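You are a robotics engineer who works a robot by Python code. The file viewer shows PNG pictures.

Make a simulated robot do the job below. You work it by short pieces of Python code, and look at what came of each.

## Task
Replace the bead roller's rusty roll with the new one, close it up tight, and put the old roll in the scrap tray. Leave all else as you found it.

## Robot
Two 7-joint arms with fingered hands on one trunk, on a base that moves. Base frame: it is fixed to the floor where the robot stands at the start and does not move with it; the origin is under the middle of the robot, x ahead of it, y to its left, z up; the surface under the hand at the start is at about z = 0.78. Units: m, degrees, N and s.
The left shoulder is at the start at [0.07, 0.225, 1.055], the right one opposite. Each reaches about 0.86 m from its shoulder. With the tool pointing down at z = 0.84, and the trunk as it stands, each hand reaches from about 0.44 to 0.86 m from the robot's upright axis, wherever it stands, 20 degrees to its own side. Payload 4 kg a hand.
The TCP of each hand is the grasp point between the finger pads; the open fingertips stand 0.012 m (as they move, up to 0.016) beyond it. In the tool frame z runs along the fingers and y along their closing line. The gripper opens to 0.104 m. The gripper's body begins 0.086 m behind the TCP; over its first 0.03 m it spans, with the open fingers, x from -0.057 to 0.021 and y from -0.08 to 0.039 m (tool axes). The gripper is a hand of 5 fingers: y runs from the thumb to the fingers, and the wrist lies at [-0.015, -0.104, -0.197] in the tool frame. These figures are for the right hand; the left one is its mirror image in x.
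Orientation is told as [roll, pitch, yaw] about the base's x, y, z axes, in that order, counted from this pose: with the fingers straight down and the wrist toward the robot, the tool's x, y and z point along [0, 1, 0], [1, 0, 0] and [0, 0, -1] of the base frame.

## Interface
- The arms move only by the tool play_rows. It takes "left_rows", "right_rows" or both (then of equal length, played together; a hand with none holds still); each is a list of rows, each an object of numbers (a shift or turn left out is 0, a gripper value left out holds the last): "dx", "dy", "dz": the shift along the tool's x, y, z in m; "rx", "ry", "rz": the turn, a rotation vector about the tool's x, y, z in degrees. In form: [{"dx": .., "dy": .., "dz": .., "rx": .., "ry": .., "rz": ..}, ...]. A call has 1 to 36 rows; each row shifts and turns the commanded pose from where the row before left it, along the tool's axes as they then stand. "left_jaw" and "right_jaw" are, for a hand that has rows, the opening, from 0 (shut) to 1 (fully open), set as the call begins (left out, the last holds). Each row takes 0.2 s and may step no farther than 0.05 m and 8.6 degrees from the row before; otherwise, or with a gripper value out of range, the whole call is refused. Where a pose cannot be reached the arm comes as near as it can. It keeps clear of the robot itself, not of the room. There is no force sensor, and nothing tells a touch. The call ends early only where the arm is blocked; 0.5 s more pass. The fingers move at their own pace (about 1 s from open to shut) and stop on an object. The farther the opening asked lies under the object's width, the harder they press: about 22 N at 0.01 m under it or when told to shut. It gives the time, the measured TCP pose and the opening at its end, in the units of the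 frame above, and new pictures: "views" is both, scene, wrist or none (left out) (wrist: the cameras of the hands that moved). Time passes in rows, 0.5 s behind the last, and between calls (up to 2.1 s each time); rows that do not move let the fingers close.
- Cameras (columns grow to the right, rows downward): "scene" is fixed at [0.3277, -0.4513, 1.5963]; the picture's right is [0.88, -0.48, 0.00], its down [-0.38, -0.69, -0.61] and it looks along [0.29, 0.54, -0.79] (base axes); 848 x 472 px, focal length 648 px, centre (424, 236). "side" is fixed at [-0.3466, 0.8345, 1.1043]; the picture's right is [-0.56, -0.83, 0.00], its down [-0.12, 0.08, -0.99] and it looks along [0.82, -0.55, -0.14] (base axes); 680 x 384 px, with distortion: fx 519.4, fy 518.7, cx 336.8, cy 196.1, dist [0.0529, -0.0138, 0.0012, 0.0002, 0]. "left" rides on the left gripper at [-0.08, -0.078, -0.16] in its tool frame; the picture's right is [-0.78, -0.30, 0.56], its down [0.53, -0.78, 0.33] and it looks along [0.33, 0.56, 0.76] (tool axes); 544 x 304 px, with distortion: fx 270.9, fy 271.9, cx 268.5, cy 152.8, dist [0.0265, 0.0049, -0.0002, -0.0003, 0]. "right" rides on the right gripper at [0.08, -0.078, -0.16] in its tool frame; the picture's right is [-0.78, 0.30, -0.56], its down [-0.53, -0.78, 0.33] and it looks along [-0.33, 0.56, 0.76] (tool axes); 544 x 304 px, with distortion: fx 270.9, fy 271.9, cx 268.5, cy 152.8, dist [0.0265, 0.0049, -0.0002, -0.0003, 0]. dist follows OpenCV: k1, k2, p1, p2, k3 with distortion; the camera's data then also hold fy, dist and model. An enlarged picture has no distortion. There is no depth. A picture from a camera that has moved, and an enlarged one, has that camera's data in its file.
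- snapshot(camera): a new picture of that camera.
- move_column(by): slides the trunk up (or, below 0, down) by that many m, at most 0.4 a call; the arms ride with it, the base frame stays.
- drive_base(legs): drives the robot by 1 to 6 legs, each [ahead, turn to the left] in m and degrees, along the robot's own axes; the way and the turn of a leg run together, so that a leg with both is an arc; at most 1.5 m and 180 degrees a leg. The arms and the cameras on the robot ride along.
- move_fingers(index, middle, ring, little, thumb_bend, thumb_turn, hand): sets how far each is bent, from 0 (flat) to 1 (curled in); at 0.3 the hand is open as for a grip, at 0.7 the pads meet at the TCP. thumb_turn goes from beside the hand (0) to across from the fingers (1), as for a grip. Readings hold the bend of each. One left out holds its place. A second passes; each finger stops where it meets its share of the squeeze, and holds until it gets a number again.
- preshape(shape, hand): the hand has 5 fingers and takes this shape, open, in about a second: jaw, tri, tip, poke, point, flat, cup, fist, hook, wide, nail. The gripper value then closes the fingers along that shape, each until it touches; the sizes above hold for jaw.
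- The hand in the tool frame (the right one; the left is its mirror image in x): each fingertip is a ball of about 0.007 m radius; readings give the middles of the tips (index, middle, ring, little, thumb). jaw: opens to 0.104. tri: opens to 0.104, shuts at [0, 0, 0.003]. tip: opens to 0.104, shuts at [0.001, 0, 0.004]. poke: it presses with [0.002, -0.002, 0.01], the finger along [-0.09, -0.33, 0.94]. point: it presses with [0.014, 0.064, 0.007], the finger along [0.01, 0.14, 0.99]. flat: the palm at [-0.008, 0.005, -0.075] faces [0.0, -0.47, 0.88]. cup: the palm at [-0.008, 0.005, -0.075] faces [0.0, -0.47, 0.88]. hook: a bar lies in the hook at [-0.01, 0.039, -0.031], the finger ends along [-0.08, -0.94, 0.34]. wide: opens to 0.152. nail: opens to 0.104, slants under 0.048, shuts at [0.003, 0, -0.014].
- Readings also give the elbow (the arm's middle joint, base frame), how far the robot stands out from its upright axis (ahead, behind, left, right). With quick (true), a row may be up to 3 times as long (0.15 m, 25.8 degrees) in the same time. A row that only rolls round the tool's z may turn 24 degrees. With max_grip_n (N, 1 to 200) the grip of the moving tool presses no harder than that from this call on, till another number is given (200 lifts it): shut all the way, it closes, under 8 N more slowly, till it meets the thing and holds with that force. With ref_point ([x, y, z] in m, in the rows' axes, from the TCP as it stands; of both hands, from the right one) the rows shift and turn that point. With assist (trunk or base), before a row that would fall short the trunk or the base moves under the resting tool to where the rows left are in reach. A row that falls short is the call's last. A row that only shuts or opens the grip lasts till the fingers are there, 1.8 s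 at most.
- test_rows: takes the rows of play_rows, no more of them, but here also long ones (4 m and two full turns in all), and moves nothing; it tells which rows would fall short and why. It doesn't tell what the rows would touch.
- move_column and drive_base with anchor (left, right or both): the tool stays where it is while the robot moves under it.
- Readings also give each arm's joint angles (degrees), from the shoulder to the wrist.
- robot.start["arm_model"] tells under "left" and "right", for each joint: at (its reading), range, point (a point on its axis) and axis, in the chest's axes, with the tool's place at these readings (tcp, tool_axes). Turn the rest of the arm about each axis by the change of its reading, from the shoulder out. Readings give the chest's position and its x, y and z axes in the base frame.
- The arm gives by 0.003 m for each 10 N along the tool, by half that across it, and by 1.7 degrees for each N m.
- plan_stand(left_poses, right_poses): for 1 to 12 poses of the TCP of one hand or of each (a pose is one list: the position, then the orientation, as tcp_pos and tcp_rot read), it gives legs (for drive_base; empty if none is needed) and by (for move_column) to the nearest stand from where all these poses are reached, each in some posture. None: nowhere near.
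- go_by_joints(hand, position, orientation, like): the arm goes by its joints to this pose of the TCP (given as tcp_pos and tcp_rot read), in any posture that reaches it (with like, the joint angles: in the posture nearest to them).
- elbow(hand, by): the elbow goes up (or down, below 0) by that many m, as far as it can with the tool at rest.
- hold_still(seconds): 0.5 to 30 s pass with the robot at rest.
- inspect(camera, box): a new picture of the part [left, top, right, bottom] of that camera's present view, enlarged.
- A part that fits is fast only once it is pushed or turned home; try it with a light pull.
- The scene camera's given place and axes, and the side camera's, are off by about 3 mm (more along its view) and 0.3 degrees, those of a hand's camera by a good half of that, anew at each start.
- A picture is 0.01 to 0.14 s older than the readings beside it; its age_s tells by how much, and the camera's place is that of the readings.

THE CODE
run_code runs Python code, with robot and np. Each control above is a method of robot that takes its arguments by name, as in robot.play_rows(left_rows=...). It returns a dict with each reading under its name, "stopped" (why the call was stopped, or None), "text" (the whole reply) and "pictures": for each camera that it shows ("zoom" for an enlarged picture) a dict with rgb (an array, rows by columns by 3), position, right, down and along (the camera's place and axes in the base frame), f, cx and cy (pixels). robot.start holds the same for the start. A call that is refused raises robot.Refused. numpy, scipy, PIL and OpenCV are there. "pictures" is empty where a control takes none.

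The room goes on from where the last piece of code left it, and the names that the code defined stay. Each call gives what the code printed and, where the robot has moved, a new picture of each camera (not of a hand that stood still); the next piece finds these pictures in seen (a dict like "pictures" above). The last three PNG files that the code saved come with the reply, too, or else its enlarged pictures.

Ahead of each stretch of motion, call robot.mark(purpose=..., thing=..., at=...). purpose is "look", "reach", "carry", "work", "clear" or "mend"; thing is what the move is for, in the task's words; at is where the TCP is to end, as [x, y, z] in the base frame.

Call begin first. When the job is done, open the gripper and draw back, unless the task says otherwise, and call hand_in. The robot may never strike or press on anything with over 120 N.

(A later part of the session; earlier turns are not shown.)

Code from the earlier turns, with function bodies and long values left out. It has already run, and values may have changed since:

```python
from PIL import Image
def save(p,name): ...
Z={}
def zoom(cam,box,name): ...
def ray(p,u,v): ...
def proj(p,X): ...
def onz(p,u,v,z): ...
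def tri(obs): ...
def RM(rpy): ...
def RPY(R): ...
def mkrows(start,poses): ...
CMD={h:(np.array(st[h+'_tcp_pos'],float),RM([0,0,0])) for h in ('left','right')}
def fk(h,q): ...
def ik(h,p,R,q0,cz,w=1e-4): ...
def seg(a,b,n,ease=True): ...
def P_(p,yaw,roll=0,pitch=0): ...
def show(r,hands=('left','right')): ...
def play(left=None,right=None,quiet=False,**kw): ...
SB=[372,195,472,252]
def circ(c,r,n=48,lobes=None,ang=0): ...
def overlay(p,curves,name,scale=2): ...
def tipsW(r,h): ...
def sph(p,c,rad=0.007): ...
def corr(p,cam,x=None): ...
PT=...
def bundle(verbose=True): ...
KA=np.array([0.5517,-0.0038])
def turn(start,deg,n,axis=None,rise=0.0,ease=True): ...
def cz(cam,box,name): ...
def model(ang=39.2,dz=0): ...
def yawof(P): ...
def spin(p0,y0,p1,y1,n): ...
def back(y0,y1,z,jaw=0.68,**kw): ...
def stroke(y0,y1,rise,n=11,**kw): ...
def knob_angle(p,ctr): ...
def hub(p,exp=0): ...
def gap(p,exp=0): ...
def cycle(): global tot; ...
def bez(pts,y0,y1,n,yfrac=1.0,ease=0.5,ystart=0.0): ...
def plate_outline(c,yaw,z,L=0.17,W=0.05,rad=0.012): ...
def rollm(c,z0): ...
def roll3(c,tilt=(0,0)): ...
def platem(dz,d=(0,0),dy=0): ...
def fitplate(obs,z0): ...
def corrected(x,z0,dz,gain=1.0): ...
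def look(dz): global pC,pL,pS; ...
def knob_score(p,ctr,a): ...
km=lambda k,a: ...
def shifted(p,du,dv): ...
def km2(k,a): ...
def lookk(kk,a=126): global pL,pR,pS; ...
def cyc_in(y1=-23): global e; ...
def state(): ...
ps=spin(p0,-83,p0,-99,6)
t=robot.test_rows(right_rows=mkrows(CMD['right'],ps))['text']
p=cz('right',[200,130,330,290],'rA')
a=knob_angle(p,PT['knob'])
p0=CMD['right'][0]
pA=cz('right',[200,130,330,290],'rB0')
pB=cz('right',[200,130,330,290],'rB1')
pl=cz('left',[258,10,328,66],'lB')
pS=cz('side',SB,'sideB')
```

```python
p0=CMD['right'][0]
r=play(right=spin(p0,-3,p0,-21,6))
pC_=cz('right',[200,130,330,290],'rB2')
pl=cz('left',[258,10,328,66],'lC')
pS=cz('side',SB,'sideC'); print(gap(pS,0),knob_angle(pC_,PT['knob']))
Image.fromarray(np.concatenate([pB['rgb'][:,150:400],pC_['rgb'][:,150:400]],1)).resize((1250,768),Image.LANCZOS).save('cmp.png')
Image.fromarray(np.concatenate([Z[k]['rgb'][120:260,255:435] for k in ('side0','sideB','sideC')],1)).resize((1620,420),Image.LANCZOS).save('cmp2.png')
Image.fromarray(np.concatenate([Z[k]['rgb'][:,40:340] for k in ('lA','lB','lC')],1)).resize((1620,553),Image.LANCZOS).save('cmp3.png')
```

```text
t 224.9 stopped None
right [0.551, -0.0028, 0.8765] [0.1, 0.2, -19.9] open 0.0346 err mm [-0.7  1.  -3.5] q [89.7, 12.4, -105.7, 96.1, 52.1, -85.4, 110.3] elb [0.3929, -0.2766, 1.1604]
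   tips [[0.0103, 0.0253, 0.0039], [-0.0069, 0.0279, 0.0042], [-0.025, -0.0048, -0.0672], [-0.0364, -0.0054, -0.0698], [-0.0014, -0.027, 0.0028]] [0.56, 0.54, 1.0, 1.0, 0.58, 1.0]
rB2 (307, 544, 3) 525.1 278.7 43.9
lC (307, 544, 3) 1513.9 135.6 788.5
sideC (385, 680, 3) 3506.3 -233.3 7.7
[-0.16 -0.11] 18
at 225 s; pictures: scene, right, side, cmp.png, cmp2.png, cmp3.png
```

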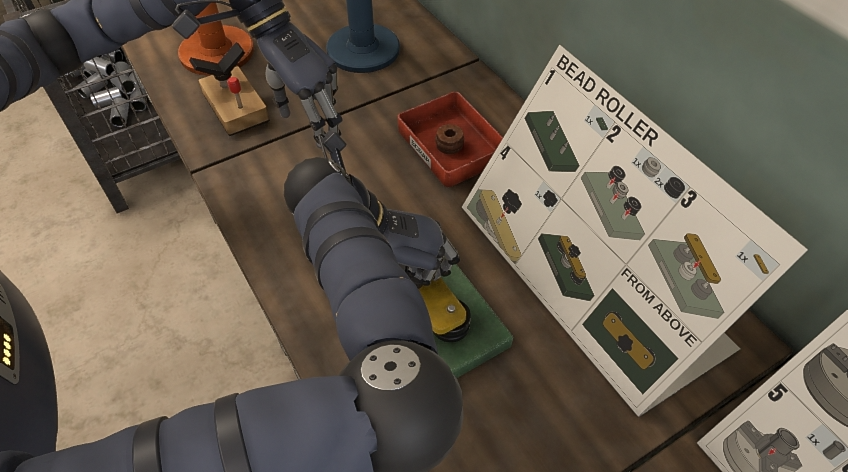

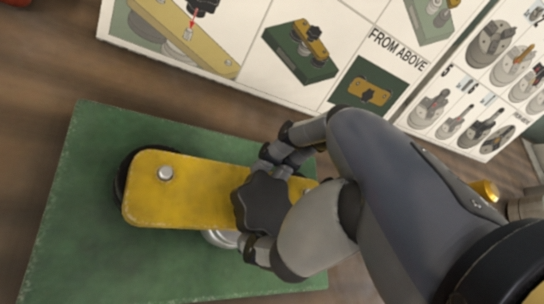

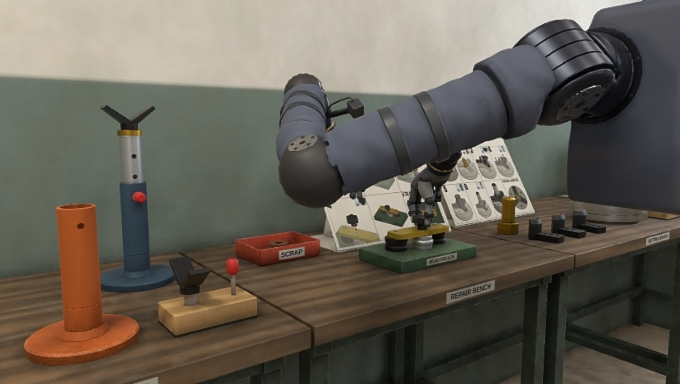

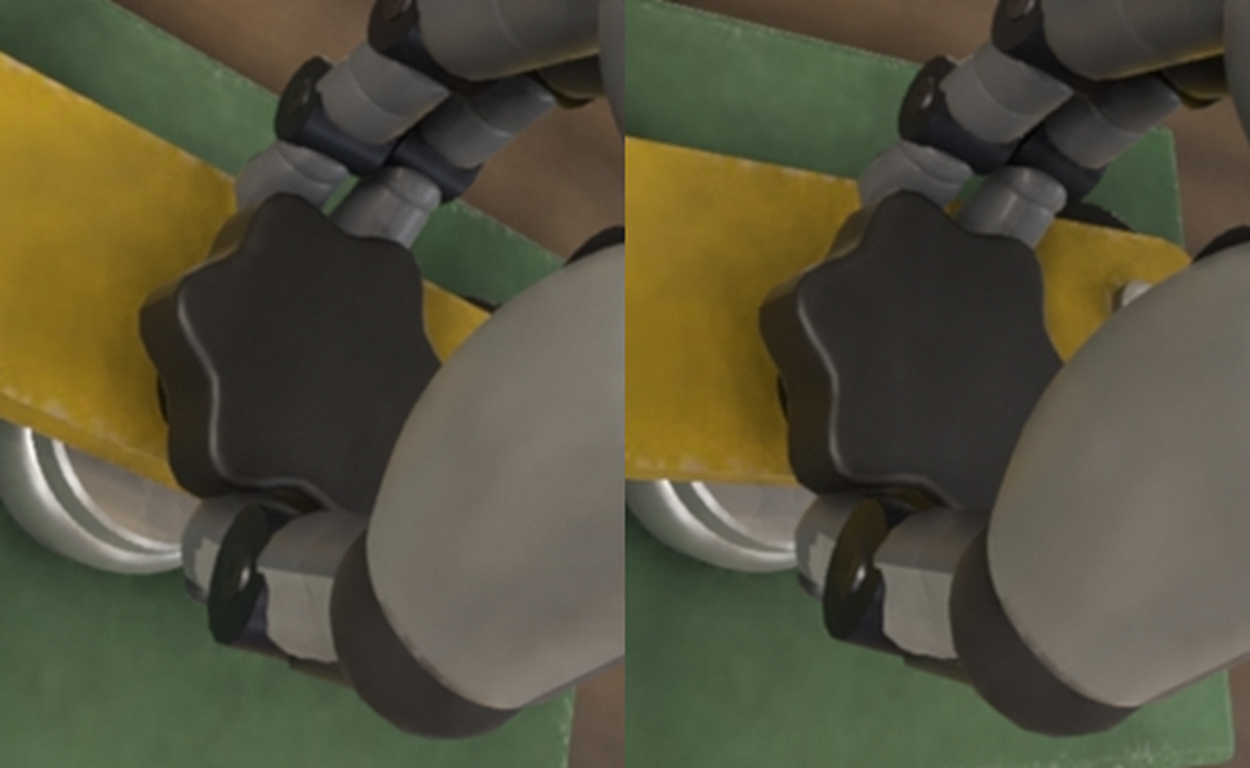

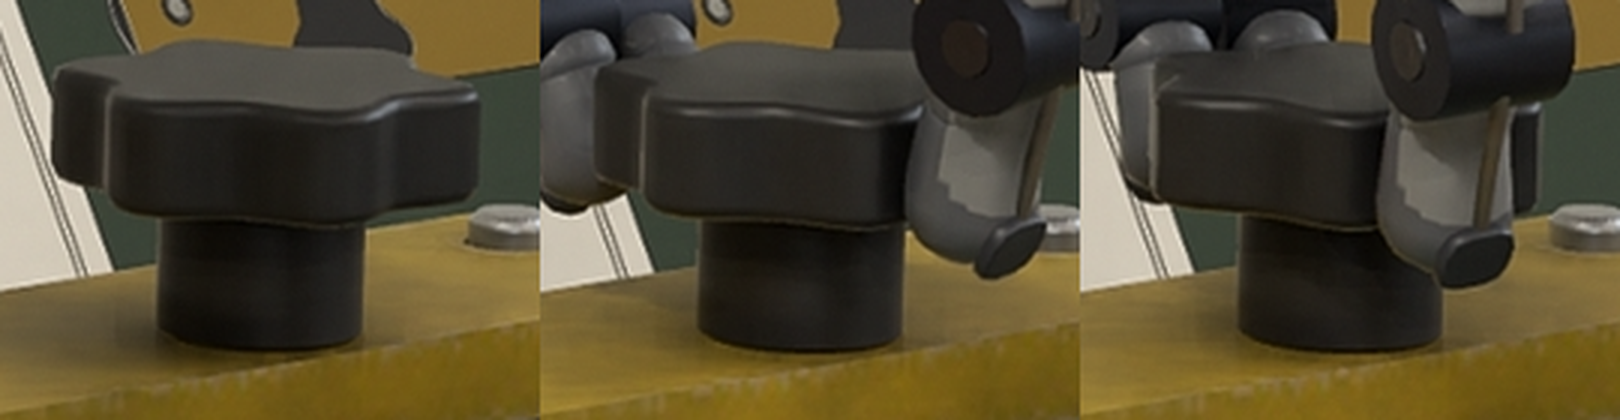

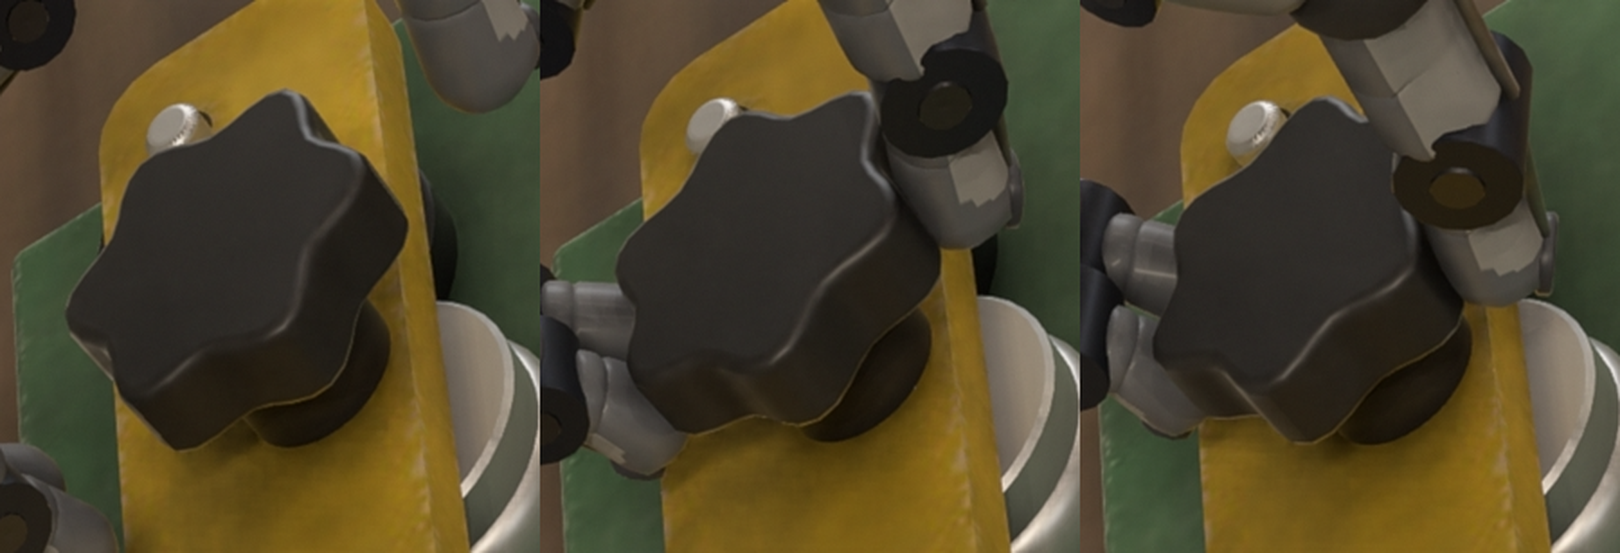

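```python
robot.mark(purpose='clear',thing='star knob, tightened',at=[0.48,-0.22,0.97])
p0=CMD['right'][0]
Rr=[CMD['right']]+[P_(p0+[0,0,dz],-21) for dz in (0.008,0.022,0.04)]
Rr+=bez([Rr[-1][0],p0+[0,0,0.09],[0.52,-0.1,0.97],[0.48,-0.22,0.97]],-21,0,9,1.0,ease=0.4)
r=play(right=Rr,right_jaw=1.0)
pS=cz('side',SB,'sideF'); print(gap(pS,0))
pC=cz('scene',[300,80,540,400],'sF')
Image.fromarray(np.concatenate([Z['side0']['rgb'],Z['sideF']['rgb']],1)).save('cmp.png')
now=robot.snapshot(camera='scene')['pictures']['scene']['rgb']
Image.fromarray(np.concatenate([robot.start['pictures']['scene']['rgb'],now],0)).save('cmp2.png')
```

```text
t 232.8 stopped None
right [0.4781, -0.2214, 0.9674] [0.2, -0.2, -0.1] open 0.0959 err mm [-1.9 -1.4 -2.6] q [103.8, 63.4, -105.2, 130.9, 56.9, -71.1, 74.7] elb [0.231, -0.5088, 1.1953]
   tips [[0.0089, 0.0576, 0.003], [-0.0094, 0.0586, 0.0034], [-0.0249, -0.0074, -0.0563], [-0.0363, -0.0085, -0.0622], [0.0008, -0.0601, 0.0006]] [0.31, 0.3, 0.95, 0.96, 0.34, 0.97]
sideF (385, 680, 3) 3506.3 -233.3 7.7
[0.   0.03]
sF (472, 848, 3) 956.4 429.9 230.1
at 236 s; pictures: scene, right, side, sF.png, cmp.png, cmp2.png
```

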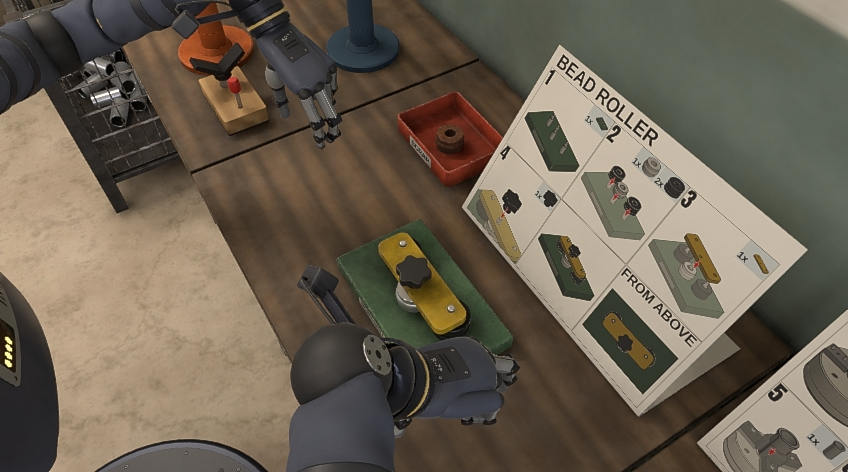

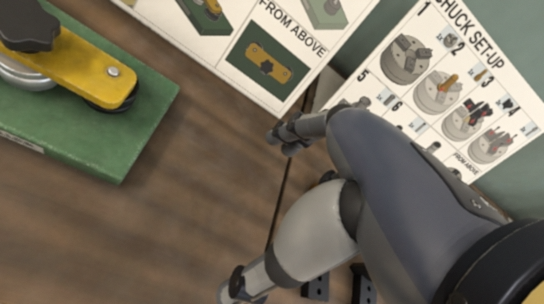

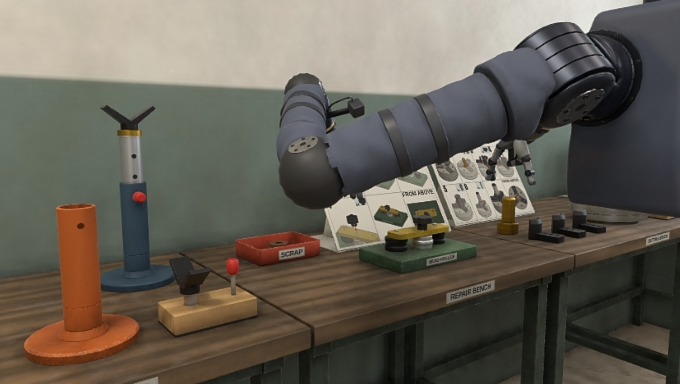

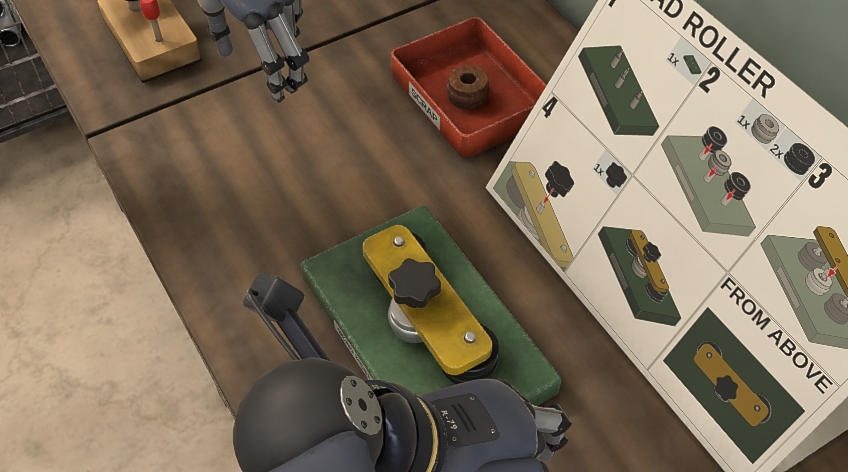

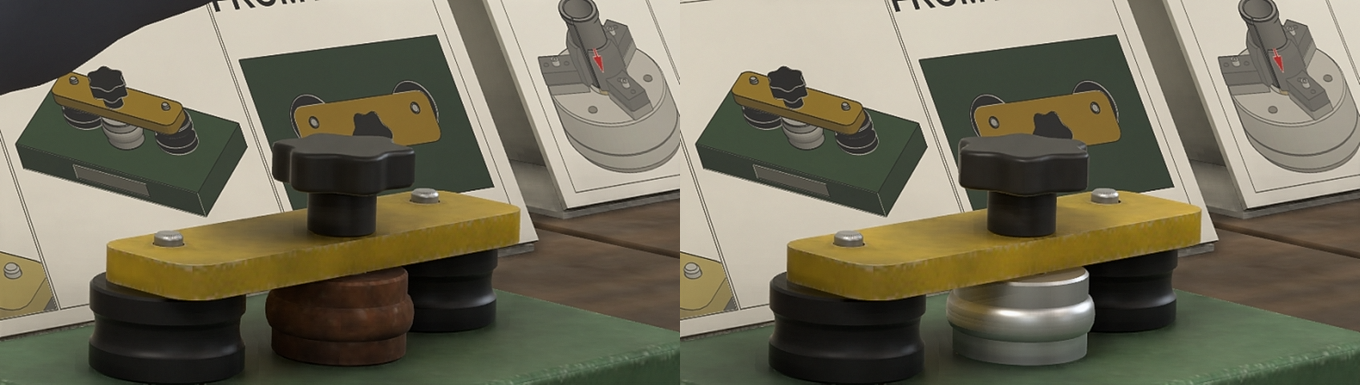

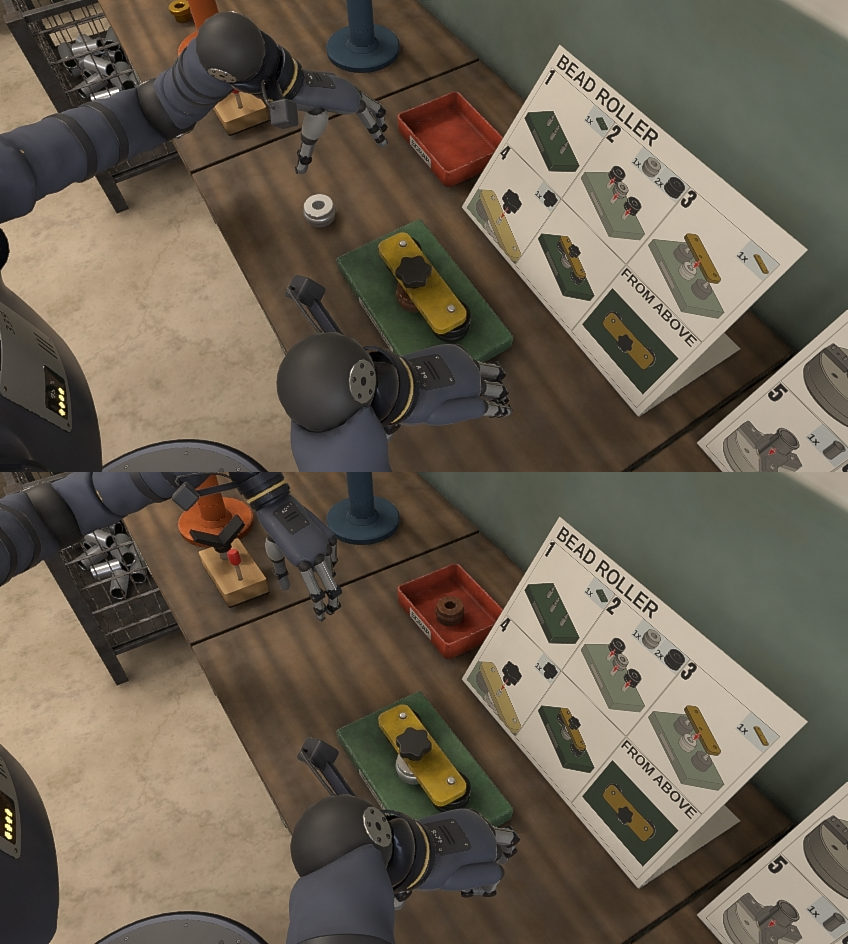

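Request:
hand_in()

```text
Handed in.
```

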